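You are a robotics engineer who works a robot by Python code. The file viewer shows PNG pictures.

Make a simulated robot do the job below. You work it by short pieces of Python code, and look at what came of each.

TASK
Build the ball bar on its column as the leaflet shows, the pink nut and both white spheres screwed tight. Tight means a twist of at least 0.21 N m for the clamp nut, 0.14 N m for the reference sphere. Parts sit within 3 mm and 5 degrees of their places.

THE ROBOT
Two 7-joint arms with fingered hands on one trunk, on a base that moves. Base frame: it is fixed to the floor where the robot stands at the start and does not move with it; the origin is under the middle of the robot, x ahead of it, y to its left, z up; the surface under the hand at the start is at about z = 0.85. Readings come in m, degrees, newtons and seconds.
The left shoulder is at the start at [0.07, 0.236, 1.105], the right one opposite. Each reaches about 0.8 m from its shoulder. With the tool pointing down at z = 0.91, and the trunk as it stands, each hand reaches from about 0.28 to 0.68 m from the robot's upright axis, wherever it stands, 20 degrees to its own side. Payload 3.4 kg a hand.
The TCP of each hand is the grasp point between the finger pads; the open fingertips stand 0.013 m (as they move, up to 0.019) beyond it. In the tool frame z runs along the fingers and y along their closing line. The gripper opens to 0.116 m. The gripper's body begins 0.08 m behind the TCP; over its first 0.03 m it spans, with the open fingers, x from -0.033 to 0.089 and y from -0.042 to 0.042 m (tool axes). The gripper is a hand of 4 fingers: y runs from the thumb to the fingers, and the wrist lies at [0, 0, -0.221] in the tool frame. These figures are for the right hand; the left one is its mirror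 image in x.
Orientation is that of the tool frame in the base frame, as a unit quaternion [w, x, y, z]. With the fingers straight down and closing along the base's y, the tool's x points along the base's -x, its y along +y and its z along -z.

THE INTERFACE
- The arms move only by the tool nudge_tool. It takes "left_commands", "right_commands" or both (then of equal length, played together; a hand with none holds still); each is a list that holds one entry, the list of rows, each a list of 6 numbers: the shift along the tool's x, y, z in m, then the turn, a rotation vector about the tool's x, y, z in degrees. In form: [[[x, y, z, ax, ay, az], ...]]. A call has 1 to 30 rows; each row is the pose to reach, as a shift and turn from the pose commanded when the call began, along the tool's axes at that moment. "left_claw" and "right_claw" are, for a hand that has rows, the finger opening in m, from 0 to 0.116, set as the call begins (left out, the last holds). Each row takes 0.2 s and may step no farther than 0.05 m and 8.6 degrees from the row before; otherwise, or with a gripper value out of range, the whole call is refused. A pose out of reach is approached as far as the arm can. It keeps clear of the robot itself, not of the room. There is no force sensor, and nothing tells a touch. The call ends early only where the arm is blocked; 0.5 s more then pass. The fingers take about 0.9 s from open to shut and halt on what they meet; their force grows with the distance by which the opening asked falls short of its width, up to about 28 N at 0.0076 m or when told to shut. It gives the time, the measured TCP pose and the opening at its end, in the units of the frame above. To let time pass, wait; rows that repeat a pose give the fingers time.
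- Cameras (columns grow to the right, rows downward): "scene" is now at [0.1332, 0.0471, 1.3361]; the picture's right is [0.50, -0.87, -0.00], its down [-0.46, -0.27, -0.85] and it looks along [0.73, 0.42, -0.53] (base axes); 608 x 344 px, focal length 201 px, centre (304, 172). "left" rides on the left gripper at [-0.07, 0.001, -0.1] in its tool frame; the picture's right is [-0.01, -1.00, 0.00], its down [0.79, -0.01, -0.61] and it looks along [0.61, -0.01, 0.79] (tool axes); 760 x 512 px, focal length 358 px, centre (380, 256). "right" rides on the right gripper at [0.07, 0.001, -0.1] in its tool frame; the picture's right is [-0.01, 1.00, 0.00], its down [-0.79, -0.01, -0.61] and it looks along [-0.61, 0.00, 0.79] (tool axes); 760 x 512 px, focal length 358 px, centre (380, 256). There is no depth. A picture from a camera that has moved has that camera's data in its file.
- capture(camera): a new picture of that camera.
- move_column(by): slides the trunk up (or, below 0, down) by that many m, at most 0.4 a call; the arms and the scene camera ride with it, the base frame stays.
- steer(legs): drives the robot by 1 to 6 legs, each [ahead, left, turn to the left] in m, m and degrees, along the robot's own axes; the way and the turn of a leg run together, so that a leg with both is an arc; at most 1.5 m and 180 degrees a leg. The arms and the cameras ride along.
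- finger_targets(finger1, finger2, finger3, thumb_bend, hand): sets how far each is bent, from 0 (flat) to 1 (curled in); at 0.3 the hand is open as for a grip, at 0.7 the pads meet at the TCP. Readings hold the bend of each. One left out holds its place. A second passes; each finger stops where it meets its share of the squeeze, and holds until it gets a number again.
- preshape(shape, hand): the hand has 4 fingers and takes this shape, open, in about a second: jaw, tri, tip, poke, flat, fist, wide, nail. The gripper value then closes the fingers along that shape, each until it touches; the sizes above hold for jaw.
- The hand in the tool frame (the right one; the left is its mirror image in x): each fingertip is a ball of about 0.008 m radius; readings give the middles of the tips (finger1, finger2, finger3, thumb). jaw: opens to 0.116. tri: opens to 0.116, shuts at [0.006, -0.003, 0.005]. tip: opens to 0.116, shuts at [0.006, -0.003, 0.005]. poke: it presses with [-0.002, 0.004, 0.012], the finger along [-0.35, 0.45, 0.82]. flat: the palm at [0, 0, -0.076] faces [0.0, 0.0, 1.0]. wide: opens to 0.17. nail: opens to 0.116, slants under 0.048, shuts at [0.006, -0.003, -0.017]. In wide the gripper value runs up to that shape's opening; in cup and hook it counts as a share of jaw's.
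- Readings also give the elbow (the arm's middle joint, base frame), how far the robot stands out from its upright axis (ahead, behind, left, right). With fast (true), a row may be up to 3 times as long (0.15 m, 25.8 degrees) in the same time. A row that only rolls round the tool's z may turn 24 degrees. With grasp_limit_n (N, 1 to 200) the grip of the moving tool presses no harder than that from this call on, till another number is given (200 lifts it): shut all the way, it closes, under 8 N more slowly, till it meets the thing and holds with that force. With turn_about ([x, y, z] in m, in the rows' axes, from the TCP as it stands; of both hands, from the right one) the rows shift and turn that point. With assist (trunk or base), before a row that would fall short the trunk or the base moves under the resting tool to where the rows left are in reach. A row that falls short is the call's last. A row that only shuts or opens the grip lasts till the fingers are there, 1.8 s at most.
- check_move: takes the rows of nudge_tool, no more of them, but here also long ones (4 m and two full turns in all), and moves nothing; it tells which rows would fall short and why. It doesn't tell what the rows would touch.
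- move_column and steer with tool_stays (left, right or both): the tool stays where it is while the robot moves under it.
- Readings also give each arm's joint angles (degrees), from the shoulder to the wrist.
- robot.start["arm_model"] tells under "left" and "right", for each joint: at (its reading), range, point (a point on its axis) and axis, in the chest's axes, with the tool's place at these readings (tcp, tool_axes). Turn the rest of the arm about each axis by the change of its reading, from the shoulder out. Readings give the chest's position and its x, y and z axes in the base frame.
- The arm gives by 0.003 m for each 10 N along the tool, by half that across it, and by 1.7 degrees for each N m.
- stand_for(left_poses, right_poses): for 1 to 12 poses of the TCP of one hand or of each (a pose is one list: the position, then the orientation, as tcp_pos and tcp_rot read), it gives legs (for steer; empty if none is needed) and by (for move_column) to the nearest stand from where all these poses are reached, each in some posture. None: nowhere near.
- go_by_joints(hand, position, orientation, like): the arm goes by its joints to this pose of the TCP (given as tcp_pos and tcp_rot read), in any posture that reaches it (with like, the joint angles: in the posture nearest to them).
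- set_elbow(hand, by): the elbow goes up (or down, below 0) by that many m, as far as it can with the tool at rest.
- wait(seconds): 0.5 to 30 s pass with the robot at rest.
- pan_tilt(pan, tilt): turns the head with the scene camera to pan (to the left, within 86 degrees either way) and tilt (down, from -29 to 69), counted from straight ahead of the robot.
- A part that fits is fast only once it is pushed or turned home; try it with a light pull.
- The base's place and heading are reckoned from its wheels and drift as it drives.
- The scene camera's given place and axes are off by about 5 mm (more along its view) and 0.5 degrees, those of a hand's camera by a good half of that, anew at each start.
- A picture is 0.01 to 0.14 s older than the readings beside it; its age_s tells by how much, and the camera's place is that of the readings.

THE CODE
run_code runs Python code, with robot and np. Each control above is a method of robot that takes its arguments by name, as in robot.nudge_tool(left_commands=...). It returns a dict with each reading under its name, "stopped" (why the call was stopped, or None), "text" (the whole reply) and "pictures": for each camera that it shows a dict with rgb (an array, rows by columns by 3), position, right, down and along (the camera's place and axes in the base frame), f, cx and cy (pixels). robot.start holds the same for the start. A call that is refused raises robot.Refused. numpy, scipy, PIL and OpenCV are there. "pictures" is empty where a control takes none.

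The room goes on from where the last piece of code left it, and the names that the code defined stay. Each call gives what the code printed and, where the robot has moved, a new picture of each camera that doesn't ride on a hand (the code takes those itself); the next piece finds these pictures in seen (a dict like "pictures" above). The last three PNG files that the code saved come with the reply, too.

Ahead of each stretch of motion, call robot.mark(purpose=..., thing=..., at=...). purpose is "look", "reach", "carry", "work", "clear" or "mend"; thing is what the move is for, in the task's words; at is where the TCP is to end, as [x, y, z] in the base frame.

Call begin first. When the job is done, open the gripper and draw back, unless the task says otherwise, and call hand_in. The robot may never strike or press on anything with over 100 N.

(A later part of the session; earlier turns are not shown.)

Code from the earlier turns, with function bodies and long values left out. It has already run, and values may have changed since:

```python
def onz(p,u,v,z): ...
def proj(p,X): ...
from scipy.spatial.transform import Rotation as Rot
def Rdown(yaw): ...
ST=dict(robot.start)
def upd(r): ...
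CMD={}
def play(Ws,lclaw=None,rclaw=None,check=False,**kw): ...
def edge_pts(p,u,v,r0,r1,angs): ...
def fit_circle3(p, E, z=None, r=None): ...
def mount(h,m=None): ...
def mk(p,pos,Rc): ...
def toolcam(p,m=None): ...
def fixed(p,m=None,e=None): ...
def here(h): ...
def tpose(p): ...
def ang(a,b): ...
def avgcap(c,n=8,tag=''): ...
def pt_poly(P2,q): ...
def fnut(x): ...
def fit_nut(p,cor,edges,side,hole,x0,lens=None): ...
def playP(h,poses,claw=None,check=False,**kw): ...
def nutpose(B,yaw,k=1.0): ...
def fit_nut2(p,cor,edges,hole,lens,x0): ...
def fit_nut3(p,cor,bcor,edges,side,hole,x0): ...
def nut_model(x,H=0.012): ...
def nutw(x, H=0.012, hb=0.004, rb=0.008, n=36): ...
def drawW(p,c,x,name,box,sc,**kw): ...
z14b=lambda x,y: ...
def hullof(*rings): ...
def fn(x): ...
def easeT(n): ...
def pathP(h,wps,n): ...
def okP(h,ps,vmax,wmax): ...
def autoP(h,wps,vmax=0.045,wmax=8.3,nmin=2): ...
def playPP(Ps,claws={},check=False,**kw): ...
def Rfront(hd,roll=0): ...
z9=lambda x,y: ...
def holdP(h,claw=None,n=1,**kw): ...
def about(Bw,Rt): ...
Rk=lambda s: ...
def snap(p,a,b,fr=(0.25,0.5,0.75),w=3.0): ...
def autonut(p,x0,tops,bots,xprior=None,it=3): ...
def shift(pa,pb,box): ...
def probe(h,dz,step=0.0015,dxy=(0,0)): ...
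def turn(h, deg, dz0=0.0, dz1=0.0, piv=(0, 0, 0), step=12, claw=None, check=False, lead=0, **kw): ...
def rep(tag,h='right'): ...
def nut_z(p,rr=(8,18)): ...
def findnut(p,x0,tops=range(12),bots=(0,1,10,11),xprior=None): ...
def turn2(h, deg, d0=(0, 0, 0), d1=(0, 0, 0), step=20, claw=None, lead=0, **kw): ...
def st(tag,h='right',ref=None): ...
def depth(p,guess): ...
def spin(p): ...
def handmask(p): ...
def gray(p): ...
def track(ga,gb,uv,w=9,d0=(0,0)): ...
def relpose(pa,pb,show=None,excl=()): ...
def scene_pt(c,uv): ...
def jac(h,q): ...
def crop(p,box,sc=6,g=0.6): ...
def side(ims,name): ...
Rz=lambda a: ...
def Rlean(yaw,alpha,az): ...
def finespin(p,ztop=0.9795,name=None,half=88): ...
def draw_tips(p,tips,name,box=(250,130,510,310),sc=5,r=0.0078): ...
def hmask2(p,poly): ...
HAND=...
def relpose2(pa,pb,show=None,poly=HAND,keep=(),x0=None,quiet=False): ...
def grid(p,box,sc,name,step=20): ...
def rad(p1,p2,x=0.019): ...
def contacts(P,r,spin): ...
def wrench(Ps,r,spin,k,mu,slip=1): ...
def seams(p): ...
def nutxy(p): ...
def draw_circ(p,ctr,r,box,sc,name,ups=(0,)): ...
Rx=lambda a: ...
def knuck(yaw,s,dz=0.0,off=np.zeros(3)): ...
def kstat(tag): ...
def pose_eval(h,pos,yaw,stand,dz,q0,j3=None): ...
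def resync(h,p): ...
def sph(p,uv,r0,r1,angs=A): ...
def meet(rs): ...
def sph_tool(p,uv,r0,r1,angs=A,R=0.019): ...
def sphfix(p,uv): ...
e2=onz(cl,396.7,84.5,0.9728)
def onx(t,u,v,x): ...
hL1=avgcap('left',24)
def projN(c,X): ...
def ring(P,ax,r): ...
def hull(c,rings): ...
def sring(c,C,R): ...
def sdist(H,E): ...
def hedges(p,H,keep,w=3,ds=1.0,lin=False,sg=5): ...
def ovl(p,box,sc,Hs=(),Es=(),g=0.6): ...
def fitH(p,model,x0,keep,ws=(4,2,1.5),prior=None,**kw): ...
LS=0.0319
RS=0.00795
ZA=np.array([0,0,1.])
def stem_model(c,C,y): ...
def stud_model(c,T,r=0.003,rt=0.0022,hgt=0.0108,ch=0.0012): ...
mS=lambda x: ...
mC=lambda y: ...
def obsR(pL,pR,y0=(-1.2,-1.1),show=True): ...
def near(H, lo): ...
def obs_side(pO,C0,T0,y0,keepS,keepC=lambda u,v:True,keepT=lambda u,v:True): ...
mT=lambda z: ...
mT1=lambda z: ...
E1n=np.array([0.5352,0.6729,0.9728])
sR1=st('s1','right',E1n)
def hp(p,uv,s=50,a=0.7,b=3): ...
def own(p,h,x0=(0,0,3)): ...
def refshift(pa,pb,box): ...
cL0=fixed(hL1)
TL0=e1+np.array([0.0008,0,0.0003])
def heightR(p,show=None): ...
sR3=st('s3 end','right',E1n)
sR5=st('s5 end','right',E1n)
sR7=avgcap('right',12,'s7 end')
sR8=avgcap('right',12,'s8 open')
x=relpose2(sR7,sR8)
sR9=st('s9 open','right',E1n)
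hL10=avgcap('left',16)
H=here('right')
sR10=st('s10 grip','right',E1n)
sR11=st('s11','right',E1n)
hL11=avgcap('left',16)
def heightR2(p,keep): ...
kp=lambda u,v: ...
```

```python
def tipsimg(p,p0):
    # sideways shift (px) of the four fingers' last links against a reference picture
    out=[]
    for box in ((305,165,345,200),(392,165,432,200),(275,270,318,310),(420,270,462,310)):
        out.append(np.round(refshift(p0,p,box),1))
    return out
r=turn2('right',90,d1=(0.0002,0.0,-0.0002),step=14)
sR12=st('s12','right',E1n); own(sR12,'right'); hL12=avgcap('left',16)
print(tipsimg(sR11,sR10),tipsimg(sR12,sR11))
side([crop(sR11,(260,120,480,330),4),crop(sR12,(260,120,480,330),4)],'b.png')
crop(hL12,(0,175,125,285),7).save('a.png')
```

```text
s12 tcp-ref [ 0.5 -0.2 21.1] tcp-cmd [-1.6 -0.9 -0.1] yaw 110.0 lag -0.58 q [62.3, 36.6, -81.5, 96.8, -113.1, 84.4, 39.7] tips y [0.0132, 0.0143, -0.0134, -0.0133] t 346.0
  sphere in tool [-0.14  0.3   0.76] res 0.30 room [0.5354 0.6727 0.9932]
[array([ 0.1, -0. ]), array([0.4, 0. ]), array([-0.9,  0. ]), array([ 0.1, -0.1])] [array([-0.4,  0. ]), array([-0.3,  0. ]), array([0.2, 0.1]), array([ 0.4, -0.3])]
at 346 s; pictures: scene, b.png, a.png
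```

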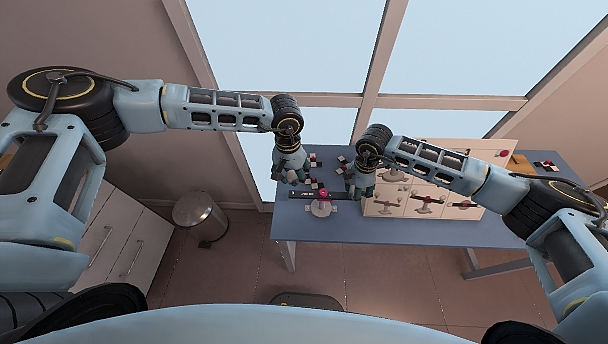

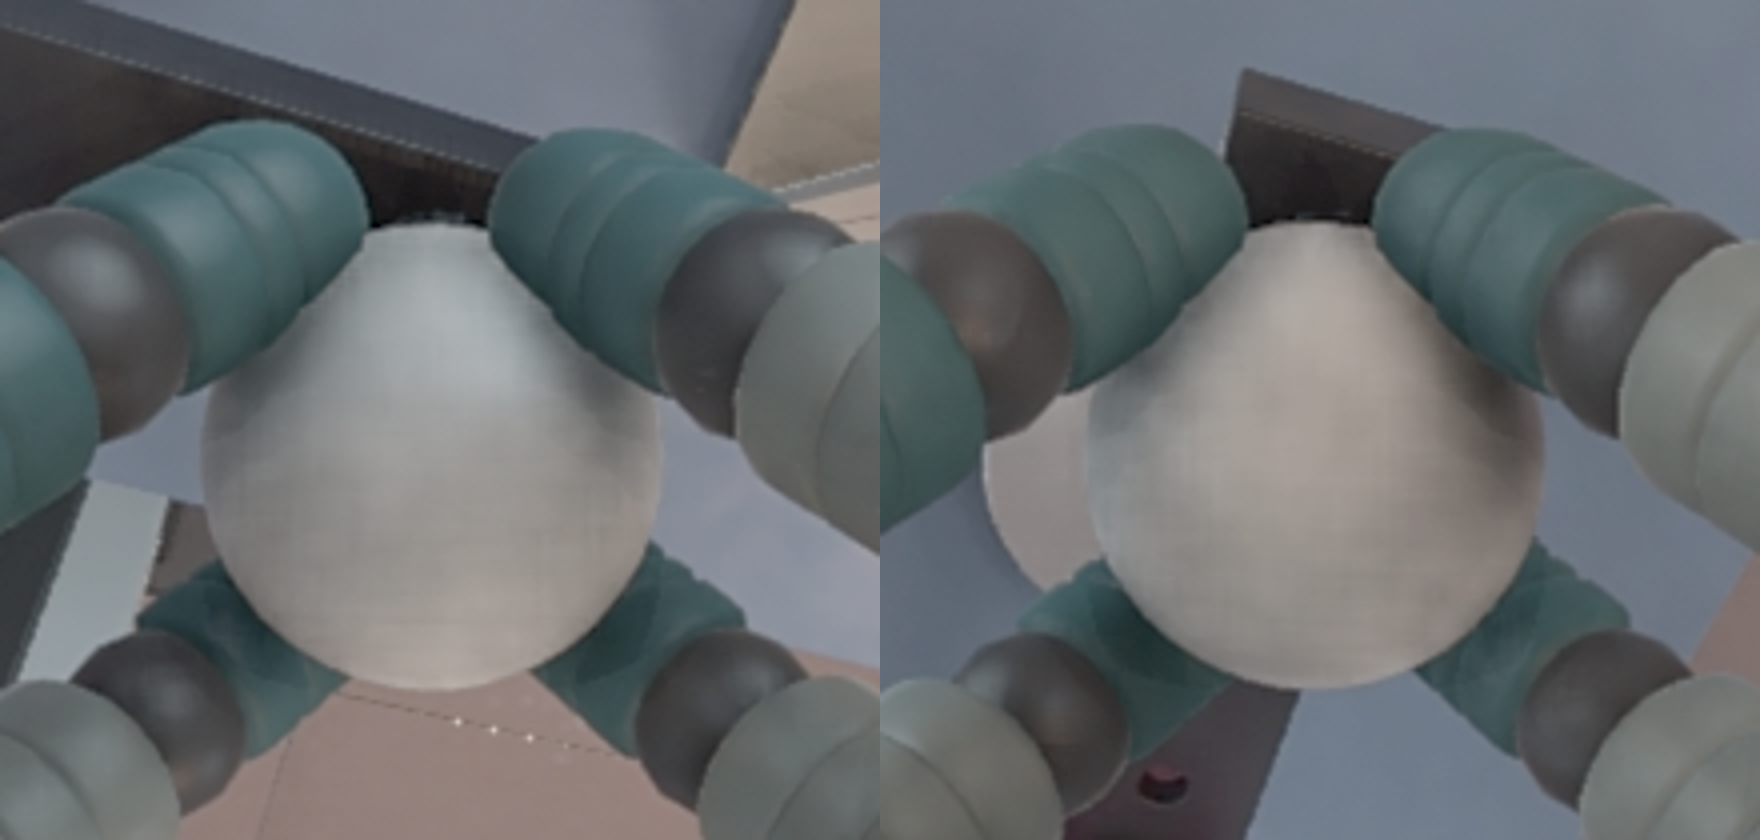

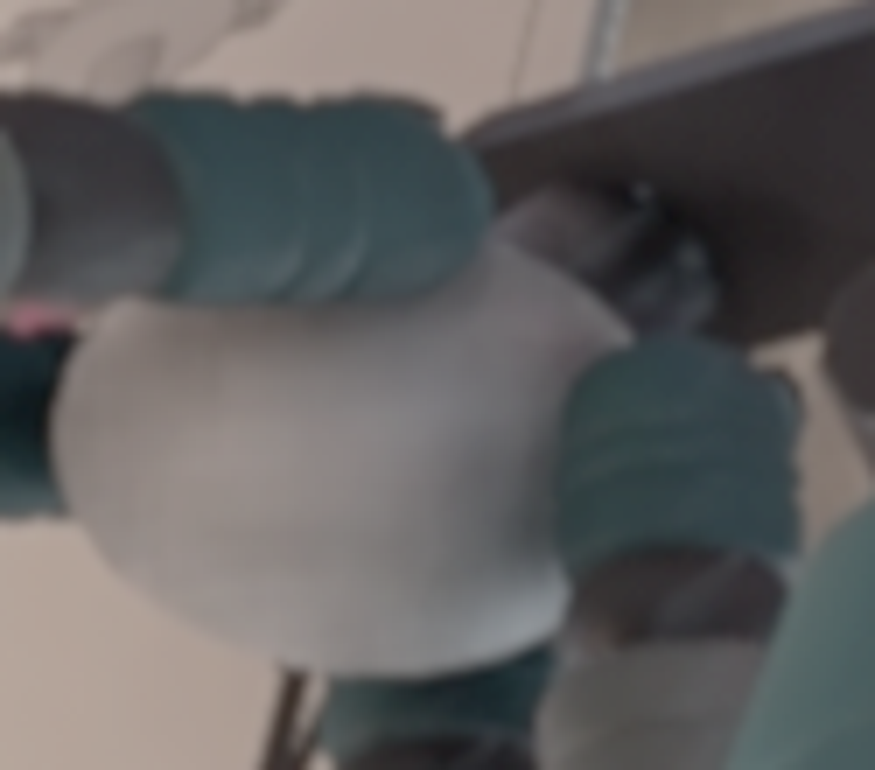

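```python
r=turn2('right',90,d1=(0.0001,0.0,-0.0002),step=14)
sR13=st('s13','right',E1n); own(sR13,'right'); hL13=avgcap('left',16)
print(tipsimg(sR13,sR12))
side([crop(sR12,(260,120,480,330),4),crop(sR13,(260,120,480,330),4)],'b.png')
side([heightR2(hL11,kp),heightR2(hL13,kp)],'a.png')
```

```text
s13 tcp-ref [ 1.  -0.9 16.3] tcp-cmd [-1.2 -1.5 -4.7] yaw 20.0 lag 0.87 q [53.9, 34.9, -71.6, 96.8, -119.8, 89.7, 125.7] tips y [0.0111, 0.0114, -0.0086, -0.0122] t 348.4
  sphere in tool [ 0.45  1.07 -2.87] res 0.22 room [0.5354 0.6729 0.992 ]
[array([ 0.1, -0. ]), array([-0.4, -0. ]), array([0.3, 0. ]), array([-0.9, -0.7])]
  ref shift [1.29 0.4 ] lateral 0.45  centre over stud top 20.39  res 0.10
  ref shift [ 0.01 -0.38] lateral 0.45  centre over stud top 19.94  res 0.09
at 348 s; pictures: scene, b.png, a.png
```

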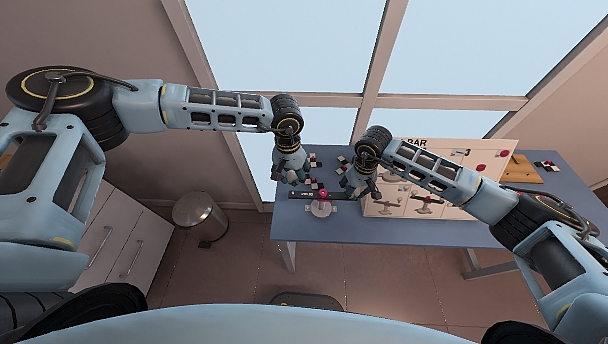

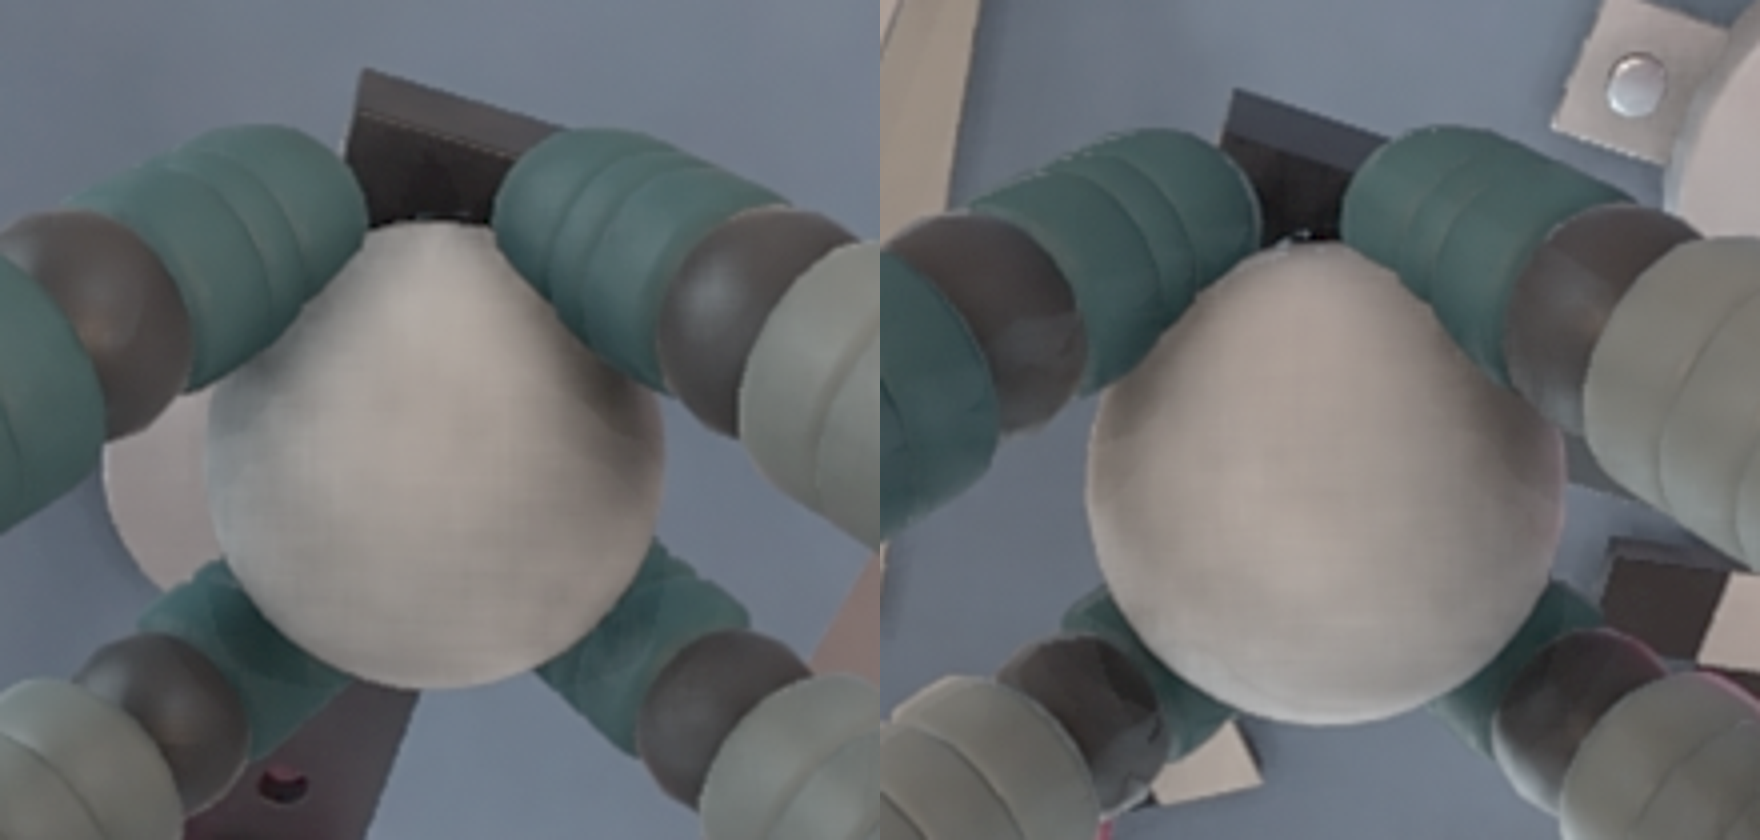

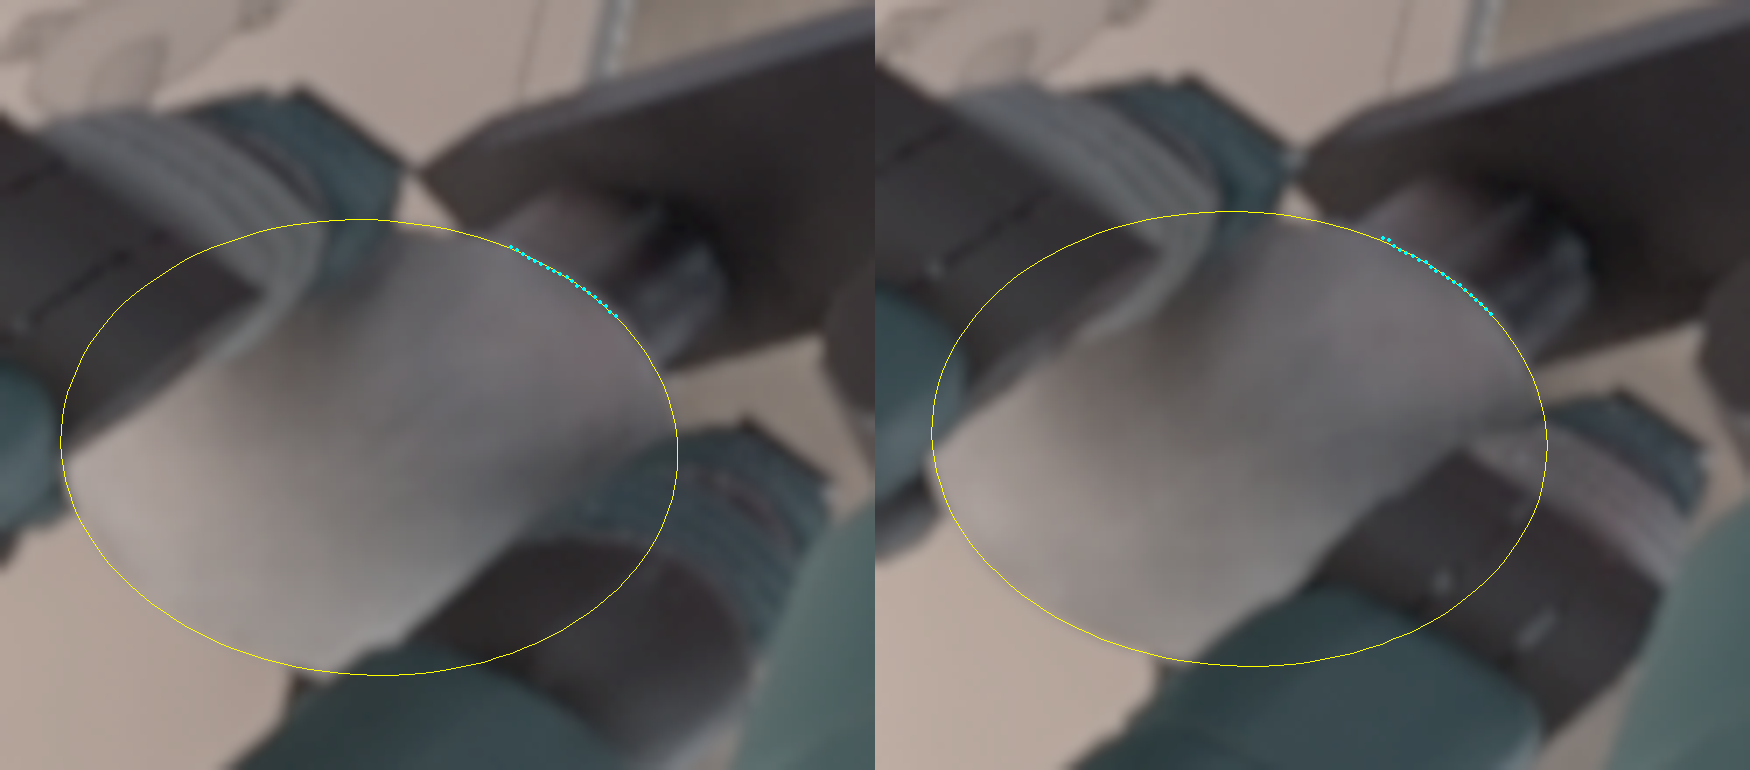

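```python
sR13=avgcap('right',12,'s13')
robot.mark(purpose='clear',thing='right white sphere',at=[0.536,0.673,1.065])
r=holdP('right',0.042,1)
sR14=st('s14 open','right',E1n); x=relpose2(sR13,sR14); print('twist ~ %.2f'%(x[5]/1.72)); own(sR14,'right')
hL14=avgcap('left',24)
a=heightR(hL14)
side([a,crop(hL14,(345,105,425,195),9)],'a.png')
```

```text
s14 open tcp-ref [ 1.8  1.  23.1] tcp-cmd [-0.4  0.3  2.1] yaw 20.0 lag -0.15 q [54.3, 34.8, -71.1, 96.9, -119.4, 90.4, 126.6] tips y [0.0287, 0.0285, -0.0283, -0.0292] t 350.3
s13 -> s14 open shift [-1.34  2.51 -7.88] turn [0.332 0.077 1.115] sd [0.086 0.108 0.085 0.03  0.033 0.009] 164 / 203
twist ~ 0.65
  sphere in tool [ 1.36 -0.02  3.22] res 0.11 room [0.5357 0.6734 0.9927]
  ref shift [0.75 0.41] lateral -0.76  centre over stud top 20.39  res 0.53
at 350 s; pictures: scene, a.png
```

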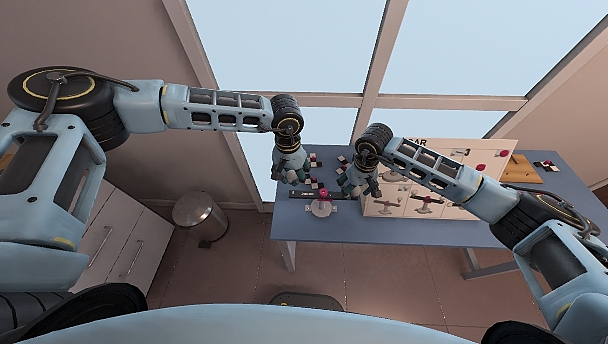

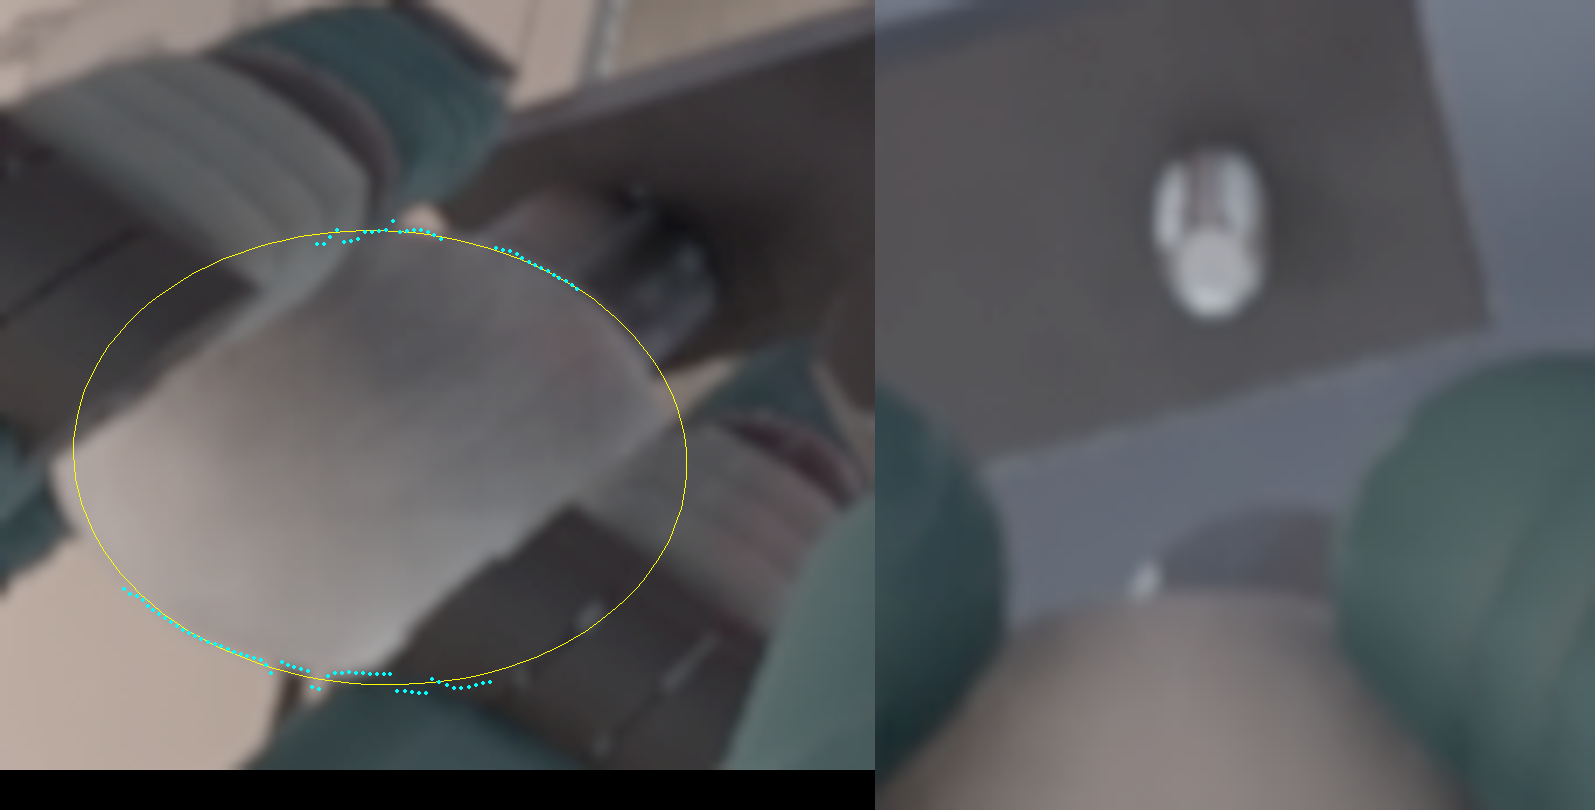

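```python
def ownstem(p,y0,x0=(0,0,0.5),keep=None):
    xo,C=own(p,'left',x0); t=toolcam(p); Ct=xo/1000
    def m(y):
        dv=np.array([y[0]/1000,y[1]/1000,0]); dv[2]=np.sqrt(LS**2-dv@dv); return hull(t,[ring(Ct+dv,dv,RS),ring(Ct,dv,RS)])
    out=near(hull(t,[sring(t,Ct,0.019)]),2.0)
    y,E,e=fitH(p,m,y0,lambda u,v:out(u,v) and (keep(u,v) if keep else 377<u<394),ws=(3,2,1.2),ds=0.5,sg=8)
    tp,Rt=tpose(p); dv=np.r_[y/1000,np.sqrt(LS**2-(y@y)/1e6)]; print('  stem offset in tool',y,'res %.2f'%e,'room',Rt@dv*1000,'mouth',C+Rt@dv)
    return y,C,C+Rt@dv,m(y),E
y,C,M,Hs,Es=ownstem(hL14,[-2,-4])
cl=fixed(hL14); Et=edge_pts(hL14,382.4,135.3,3,7,np.arange(10,171,10)); o=fit_circle3(cl,Et,0.9735,r=0.00215); T2=onz(cl,*o[0],0.9735); print(o,T2,e2)
mT=lambda z:stud_model(cl,T2+np.r_[z/1000,0],hgt=0.012); z,ET,e=fitH(hL14,mT,[0,0],lambda u,v:True,ws=(2,1.5),sg=6); print(z,e)
ovl(hL14,(345,105,425,195),10,[Hs,mT(z)],[Es,ET]).save('a.png'); print(CMD['left'],tpose(hL14)[0])
```

```text
sphere in tool [ 1.21 -0.24  2.13] res 0.33 room [0.5302 0.8733 1.0621]
  stem offset in tool [-2.8521 -4.0152] res 0.10 room [ -1.7339   4.5188 -31.5307] mouth [0.5285 0.8779 1.0305]
(array([382.6261, 135.8104]), np.float64(0.0016408740323831075), np.float64(0.03783473088973159)) [0.5299 0.8732 0.9735] [0.5289 0.8729 0.9728]
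[-0.5634 -0.2566] 0.2309302211478839
{'p': array([0.5292, 0.8745, 1.064 ]), 'yaw': 165.0, 'R': array([[ 0.9659, -0.2588,  0.    ],
       [-0.2588, -0.9659,  0.    ],
       [ 0.    ,  0.    , -1.    ]])} [0.529  0.8734 1.0642]
at 350 s; pictures: a.png
```

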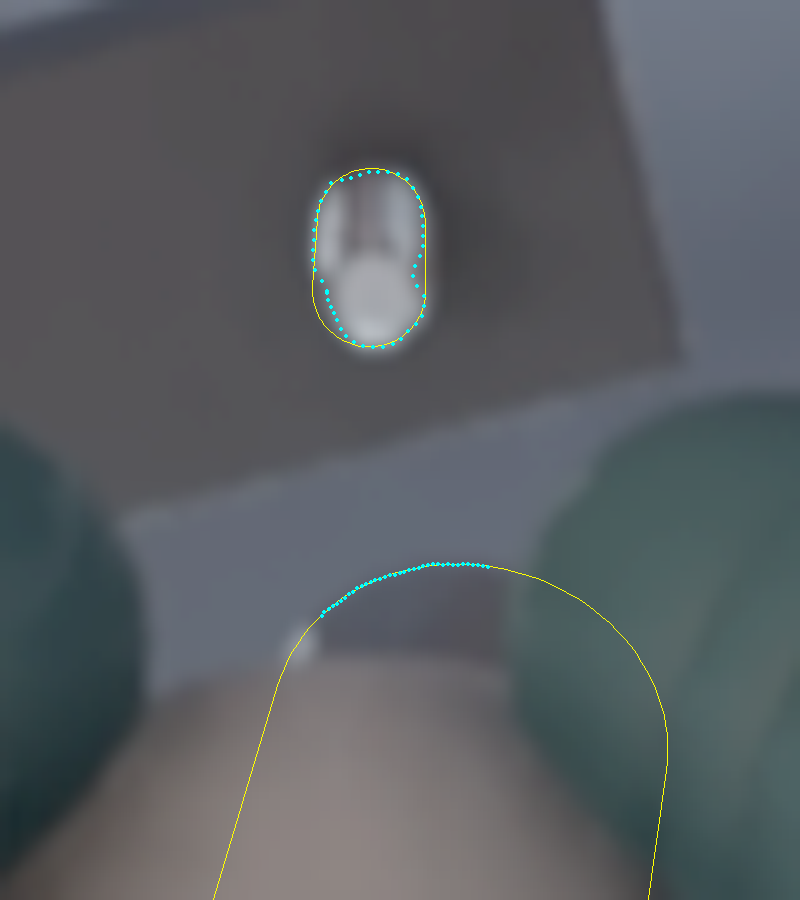

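```python
t=toolcam(hL14); print(sphfix(hL14,(380,229)))
Ct=np.array([0.0004,-0.0001,0.001])
def m(y):
    dv=np.array([y[0]/1000,y[1]/1000,0]); dv[2]=np.sqrt(LS**2-dv@dv); return hull(t,[ring(Ct+dv,dv,RS),ring(Ct,dv,RS)])
y,E,e=fitH(hL14,m,[-2.5,-4],lambda u,v:377<u<394 and v<168,ws=(3,2,1.2),ds=0.5,sg=8); print(y,e)
dvt=np.r_[y/1000,np.sqrt(LS**2-(y@y)/1e6)]/LS
R0=Rdown(165); s=R0@dvt; ax=np.cross(s,-ZA); Rc=Rot.from_rotvec(ax/np.linalg.norm(ax)*np.arcsin(np.linalg.norm(ax))).as_matrix(); RL=Rc@R0
print(np.degrees(np.arcsin(np.linalg.norm(ax))),RL@dvt,RL[:,2])
T2=np.array([0.5295,0.8731,0.9735])
pL=T2+[0,0,0.009+LS]-RL@Ct+[0.0002,0.0011,-0.0005]
pR=np.array([0.5372,0.6735,1.056]); RR=Rdown(15)
tt,Rm=mount('right',None); cpred=mk(sR14,pR+RR@tt,RR@Rm)
print([proj(cpred,T2+[0,0,d]).round() for d in (-0.012,0,0.009,0.041)])
PL=autoP('left',[(pL,RL)],vmax=0.012,nmin=6); PR=autoP('right',[(pR,RR)],vmax=0.014,nmin=6); print(len(PL),len(PR))
r=playPP({'left':PL,'right':PR},check=True)
```

```text
(array([380.17, 229.37]), np.float64(0.1594), array([0.  , 0.03, 0.28]))
[-2.4689 -4.1372] 0.08646984063292307
8.686621452062292 [-0. -0. -1.] [ 0.0412 -0.1453 -0.9885]
[array([690., 208.]), array([704., 218.]), array([716., 226.]), array([764., 260.])]
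6 6
6 rows: every row is in reach
at 350 s; pictures: scene
```

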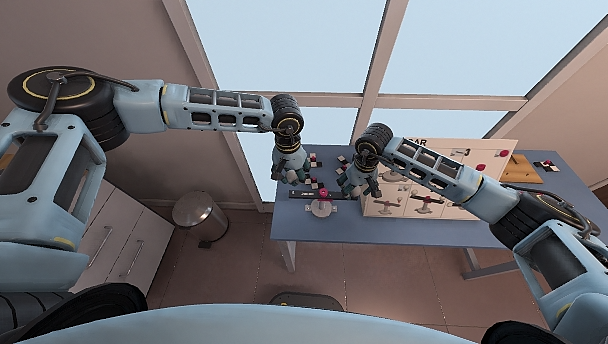

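```python
robot.mark(purpose='carry',thing='white sphere to the left end stud',at=[float(v) for v in pL])
pR=np.array([0.5372,0.6735,1.062])
PL=autoP('left',[(pL,RL)],vmax=0.012,nmin=7); PR=autoP('right',[(pR,RR)],vmax=0.016,nmin=7)
r=playPP({'left':PL,'right':PR})
kL1=avgcap('left',16); kR1=avgcap('right',16)
print(tpose(kL1)[0]-CMD['left']['p'],tpose(kL1)[1]@dvt,ST['left_fingertips'],ST['left_joint angles'])
side([crop(kL1,(0,0,760,512),1,0.7),crop(kR1,(0,0,760,512),1,0.7)],'b.png')
side([crop(kR1,(650,175,760,295),7),crop(kL1,(335,110,445,230),7)],'a.png')
```

```text
[ 0.0007 -0.0006  0.0014] [ 0.0015 -0.0033 -1.    ] [[-0.0188, 0.0131, 0.0035], [0.0183, 0.0154, 0.0036], [0.0191, -0.0158, 0.0044], [-0.0194, -0.0128, 0.0022]] [88.6, 31.7, -110.7, 101.0, -95.2, 60.2, 145.7]
at 352 s; pictures: scene, b.png, a.png
```

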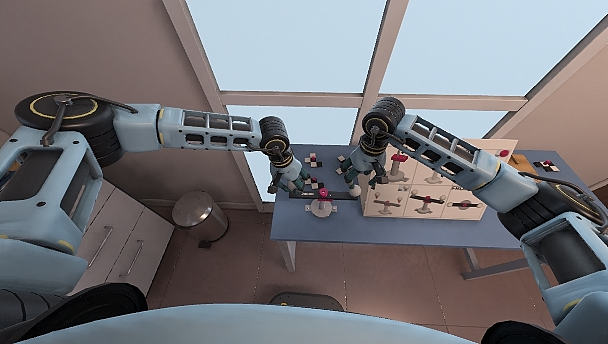

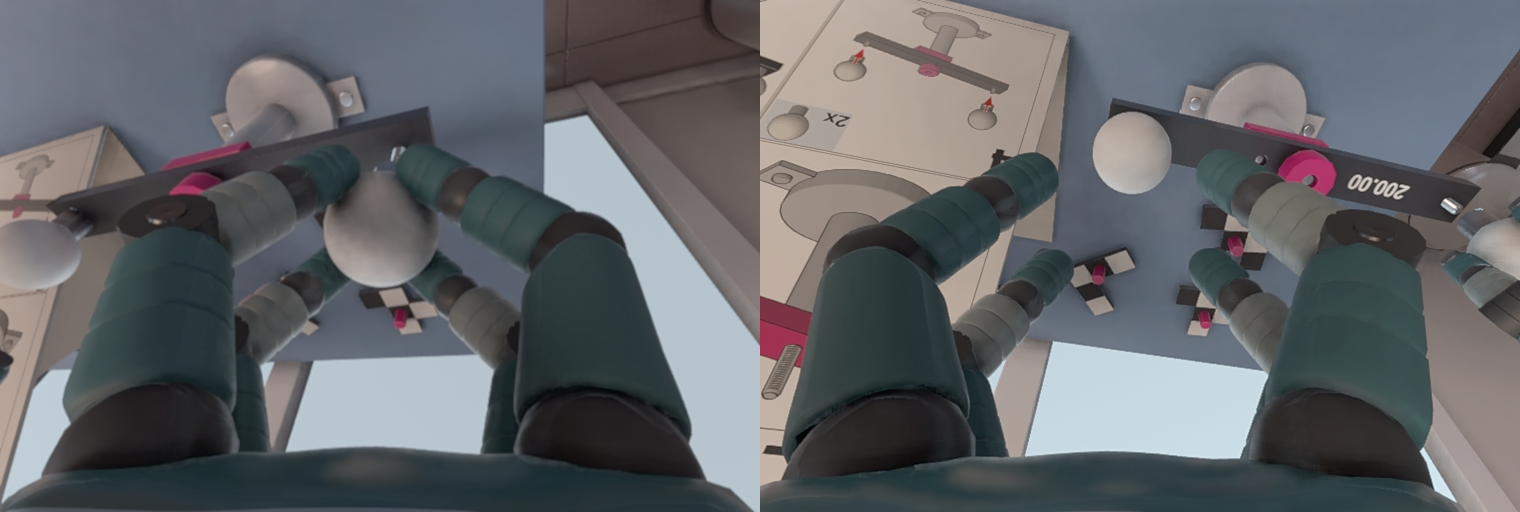

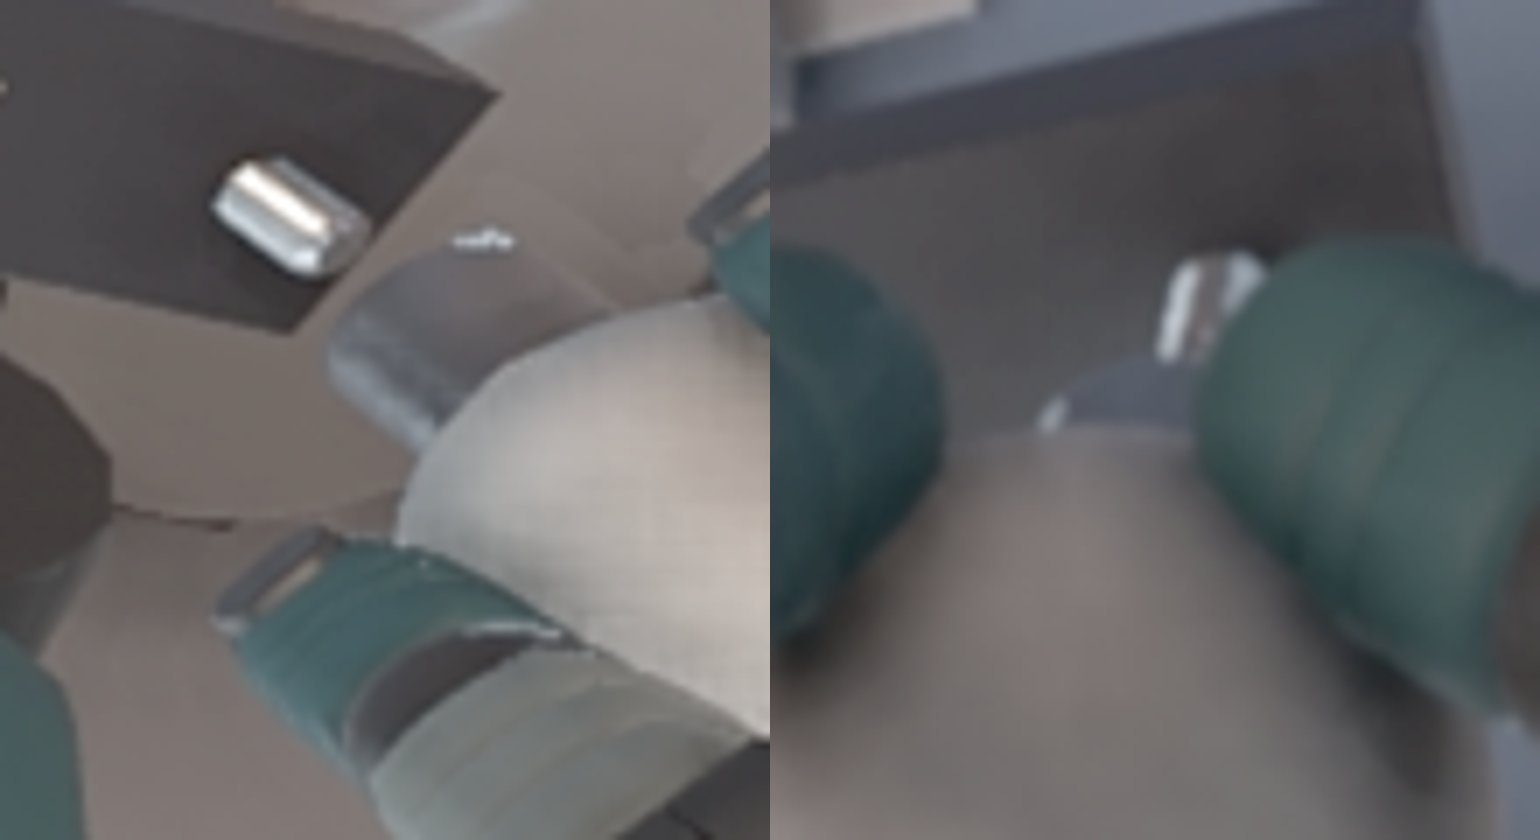

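```python
def stud_model(c,T,r=0.003,rt=0.0022,hgt=0.012,ch=0.0012):
    return hull(c,[ring(T,ZA,rt),ring(T-ZA*ch,ZA,r),ring(T-ZA*hgt,ZA,r)])
tp,Rt=tpose(kL1); print(sphfix(kL1,(380,229))); C0=tp+Rt@Ct; print(C0)
o=obs_side(kR1,C0,T2,[0,0],lambda u,v:(u<746 and v<240) or (u<712 and v<251),keepC=lambda u,v:not(713<u<725 and v<213))
t=toolcam(kL1); y2,E,e=fitH(kL1,m,[-2.5,-4],lambda u,v:378<u<389 and v<168,ws=(3,2,1.2),ds=0.5,sg=8); print('own stem',y2,e)
dv2=np.r_[y2/1000,np.sqrt(LS**2-(y2@y2)/1e6)]; M=C0+Rt@dv2
cl=fixed(kL1); mT=lambda z:stud_model(cl,T2+np.r_[z/1000,0]); z,ET,e=fitH(kL1,mT,[0,0],lambda u,v:v<160 and u<404 and v<160-(u-396)*1.3,ws=(3,2,1.2),ds=0.5,sg=6); print('own stud',z,e,'mouth-stud own',(M-T2-np.r_[z/1000,0])*1000,o['d0'])
side([ovl(kR1,(670,185,760,265),10,o['H'],o['E']),ovl(kL1,(365,135,415,185),16,[m(y2),mT(z)],[E,ET])],'a.png')
```

```text
(array([380.91, 229.59]), np.float64(0.1603), array([ 0.  , -0.22,  0.16]))
[0.5304 0.8736 1.0153]
res 0.1 0.36 0.34 shift [-0.7169 -0.0662 -0.3913] [-0.7797  0.3748  0.1975] stem [-0.6628  0.2491] sphere-stud [ 0.9212  0.0955 41.2568] mouth-stud [0.2583 0.3446 9.3647]
own stem [-2.7649 -3.7587] 0.0754469462286872
own stud [0.231  1.2552] 0.10727678407716756 mouth-stud own [ 0.2917 -1.114   9.9498] [ 0.2216  0.8037 -0.5522]
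at 352 s; pictures: a.png
```

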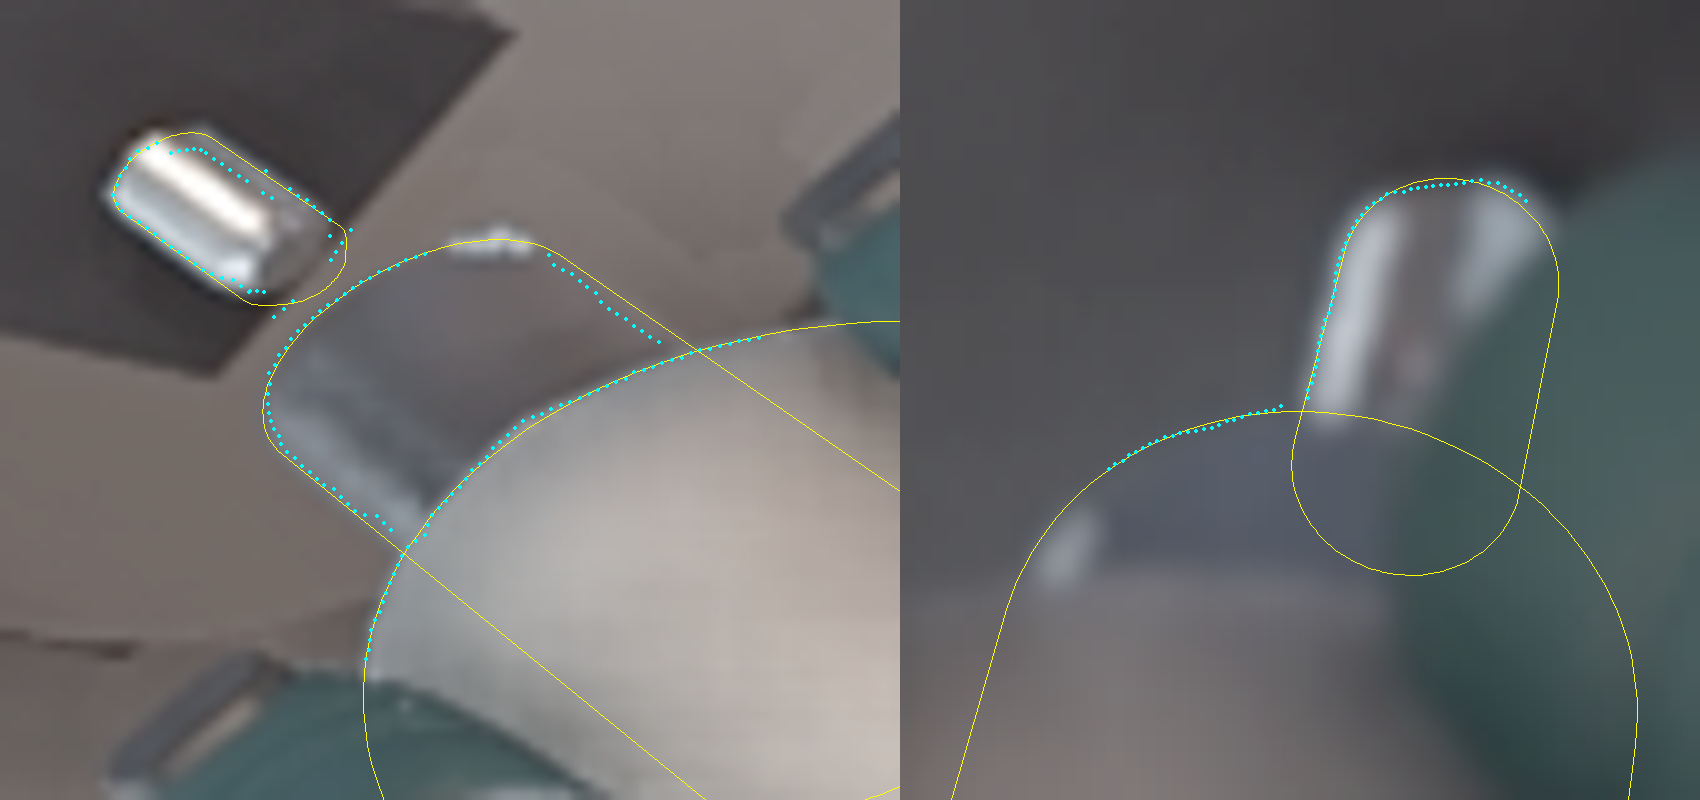

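```python
p0=CMD['left']['p'].copy()
r=playPP({'left':[(p0+[-0.0001*a,0.00065*a,-d],RL) for a,d in ((0.5,0.0015),(1,0.0045),(1,0.0075),(1,0.0095),(1,0.011),(1,0.0125))]})
kL2=avgcap('left',12); kR2=avgcap('right',12)
tp,Rt=tpose(kL2); print((tp-CMD['left']['p'])*1000,sphfix(kL2,(380,229)),tp+Rt@Ct)
side([crop(kR2,(650,175,760,295),7),crop(kL2,(335,110,445,230),7)],'a.png')
```

```text
[ 0.7518 -1.2209  1.983 ] (array([380.87, 229.54]), np.float64(0.1602), array([ 0.  , -0.2 ,  0.19])) [0.5304 0.8736 1.0034]
at 354 s; pictures: scene, a.png
```

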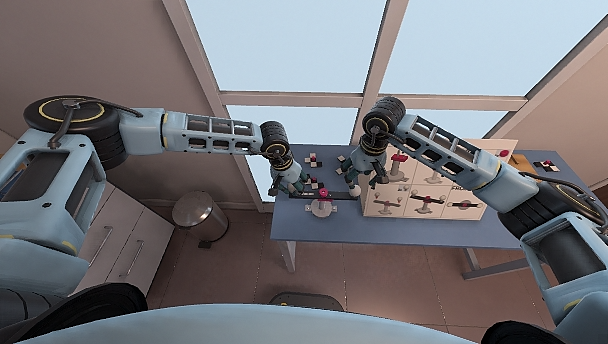

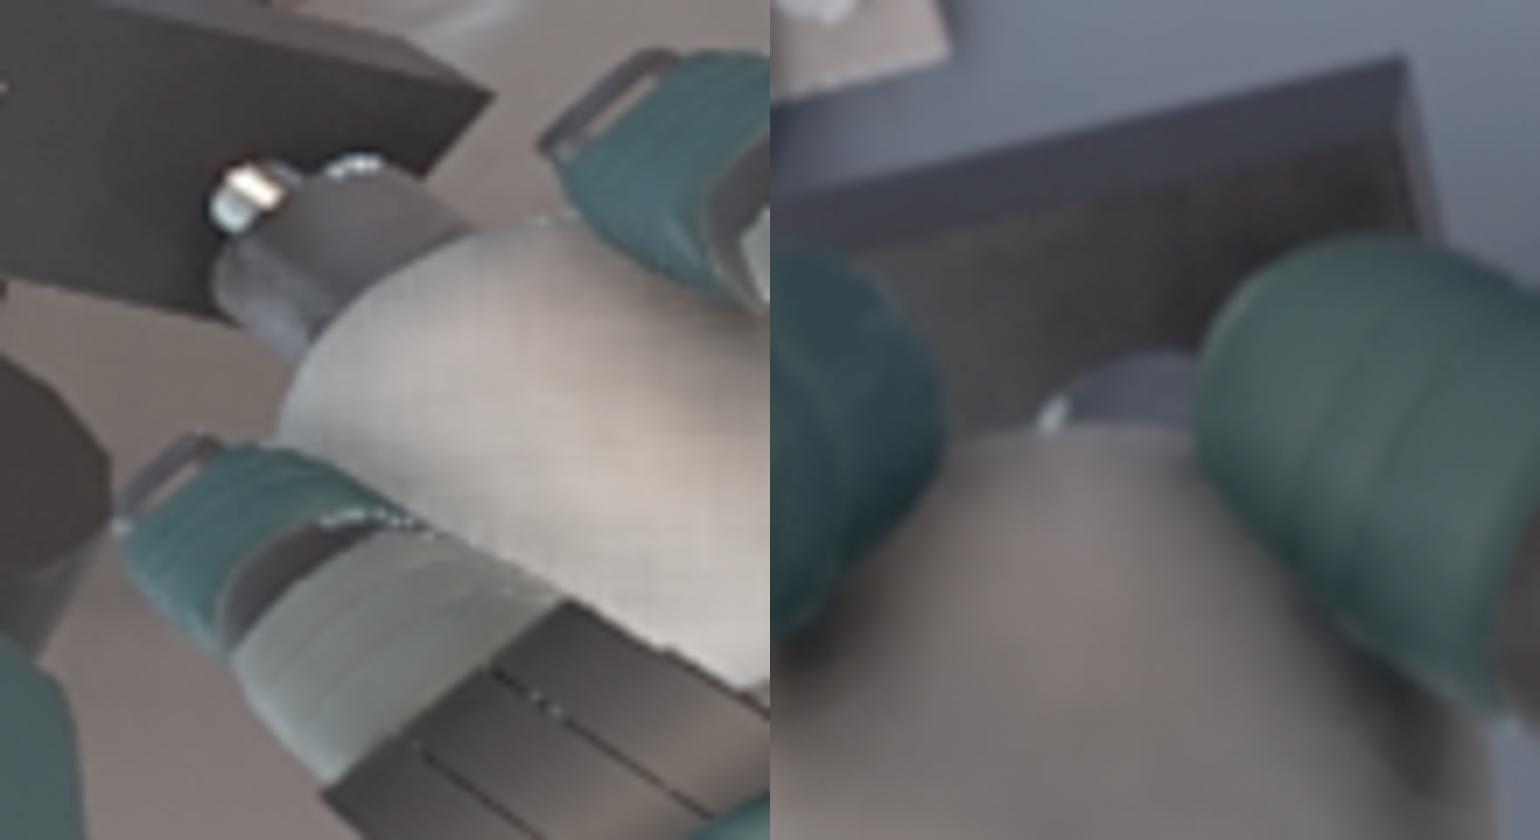

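```python
r=probe('left',-0.0062,step=0.0016,dxy=(-0.0003,0.0003))
kL3=avgcap('left',12); kR3=avgcap('right',12)
tp,Rt=tpose(kL3); print((tp-CMD['left']['p'])*1000,sphfix(kL3,(380,229)),tp+Rt@Ct)
cR0=fixed(kR1); TR0=o['T'].copy()
def heightL(p,keep=lambda u,v:(692<u<708 and v<222),x0=(0.3,22),fixlat=None):
    s=refshift(kR1,p,(668,172,724,194)); c=dict(cR0); c['cx']=c['cx']+s[0]; c['cy']=c['cy']+s[1]
    d0=TR0-c['position']; lat=np.cross(d0,ZA); lat/=np.linalg.norm(lat)
    mS=lambda x:hull(c,[sring(c,TR0+lat*x[0]/1000+ZA*x[1]/1000,0.019)])
    x,E,e=fitH(p,mS,x0,keep,ws=(4,2,1.5),lin=True,sg=8,prior=None if fixlat is None else (lambda y:[(y[0]-fixlat)*10]))
    print('  ref shift',np.round(s,2),'lateral %.2f  centre over stud top %.2f  res %.2f'%(x[0],x[1],e))
    return ovl(p,(650,170,760,280),7,[mS(x)],[E])
a=heightL(kR3,keep=lambda u,v:u<716 and v<228,x0=(0.3,24.5))
side([a,crop(kL3,(335,110,445,220),7)],'a.png')
def cone(h,deg,d0,d1,piv,step=8.4,check=False):
    c=CMD[h]; n=int(np.ceil(deg/step))+2; w=np.ones(n); w[0]=w[-1]=0.35; w[1]=w[-2]=0.75; s=np.cumsum(w)/w.sum(); ax=c['R'].T@(-ZA); rows=[]
    for k in s:
        Rk=Rot.from_rotvec(np.radians(deg*k)*ax).as_matrix(); sh=piv-Rk@piv+c['R'].T@(np.array(d0)+(np.array(d1)-np.array(d0))*k); rows.append([*map(float,sh),*map(float,ax*deg*k)])
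    if check: print(n,np.diff(np.r_[0,s]).max()*deg,robot.check_move(**{h+'_commands':[rows]})['text'].split('\n')[0]); return
    r=upd(robot.nudge_tool(**{h+'_commands':[rows]})); CMD[h]=dict(p=c['p']+c['R']@sh,R=c['R']@Rk,yaw=c['yaw']-deg); return r
cone('left',225,(0,0,-0.0006),(0,0,-0.0015),Ct,check=True)
```

```text
[ 0.3304 -0.973   1.1949] (array([381.  , 229.85]), np.float64(0.1606), array([ 0.  , -0.25,  0.01])) [0.5296 0.8742 0.9964]
  ref shift [-1.38  0.55] lateral 0.31  centre over stud top 23.18  res 0.12
29 8.272058823529433 every row is in reach
at 355 s; pictures: scene, a.png
```

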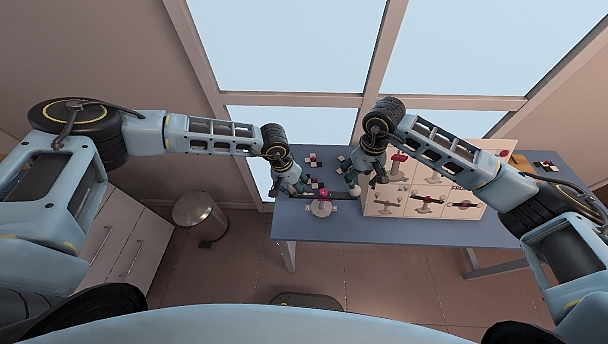

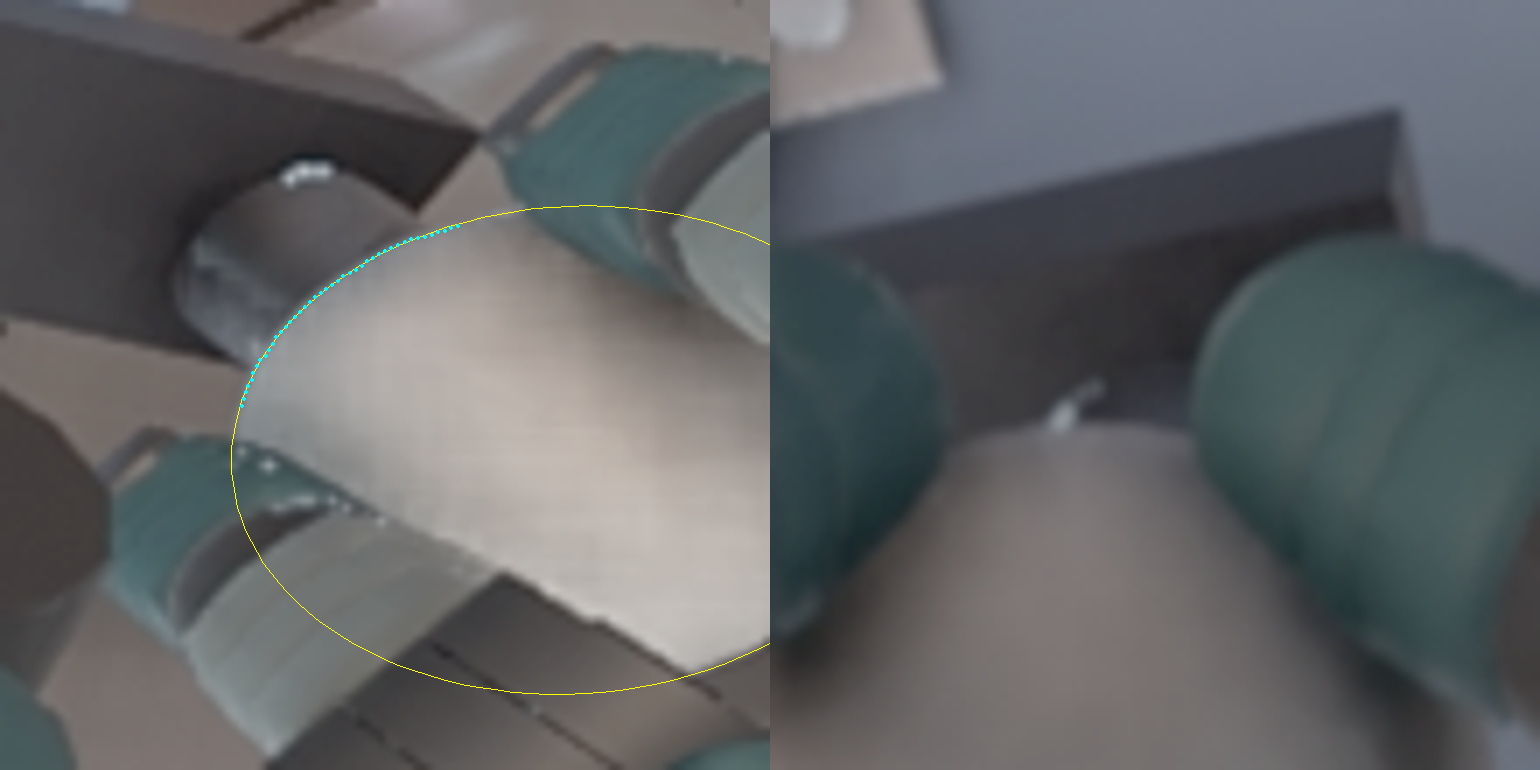

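```python
robot.mark(purpose='work',thing='screw the left white sphere on',at=[0.5296,0.874,0.994])
r=cone('left',225,(0,0,-0.0008),(0,0,-0.0018),Ct)
kL4=avgcap('left',12); kR4=avgcap('right',12)
tp,Rt=tpose(kL4); print((tp-CMD['left']['p'])*1000,sphfix(kL4,(380,229)),tp+Rt@Ct,CMD['left'],ST['left_joint angles'],ST['left_fingertips'])
side([crop(kR4,(650,170,760,280),7),crop(kL4,(300,110,460,300),4)],'a.png')
```

```text
[ 0.5874 -0.4432  0.5905] (array([381.27, 232.56]), np.float64(0.162), array([ 0.  , -0.35, -1.56])) [0.5299 0.8747 0.994 ] {'p': array([0.5295, 0.8747, 0.9944]), 'R': array([[-0.5029,  0.8612,  0.0736],
       [ 0.8609,  0.4914,  0.1319],
       [ 0.0774,  0.1297, -0.9885]]), 'yaw': -59.70991466422379} [89.4, 18.1, -115.6, 93.4, -98.9, 70.8, -71.3] [[-0.0185, 0.0135, 0.0026], [0.0184, 0.0158, 0.003], [0.0191, -0.0138, 0.0025], [-0.0193, -0.0124, 0.0033]]
at 361 s; pictures: scene, a.png
```

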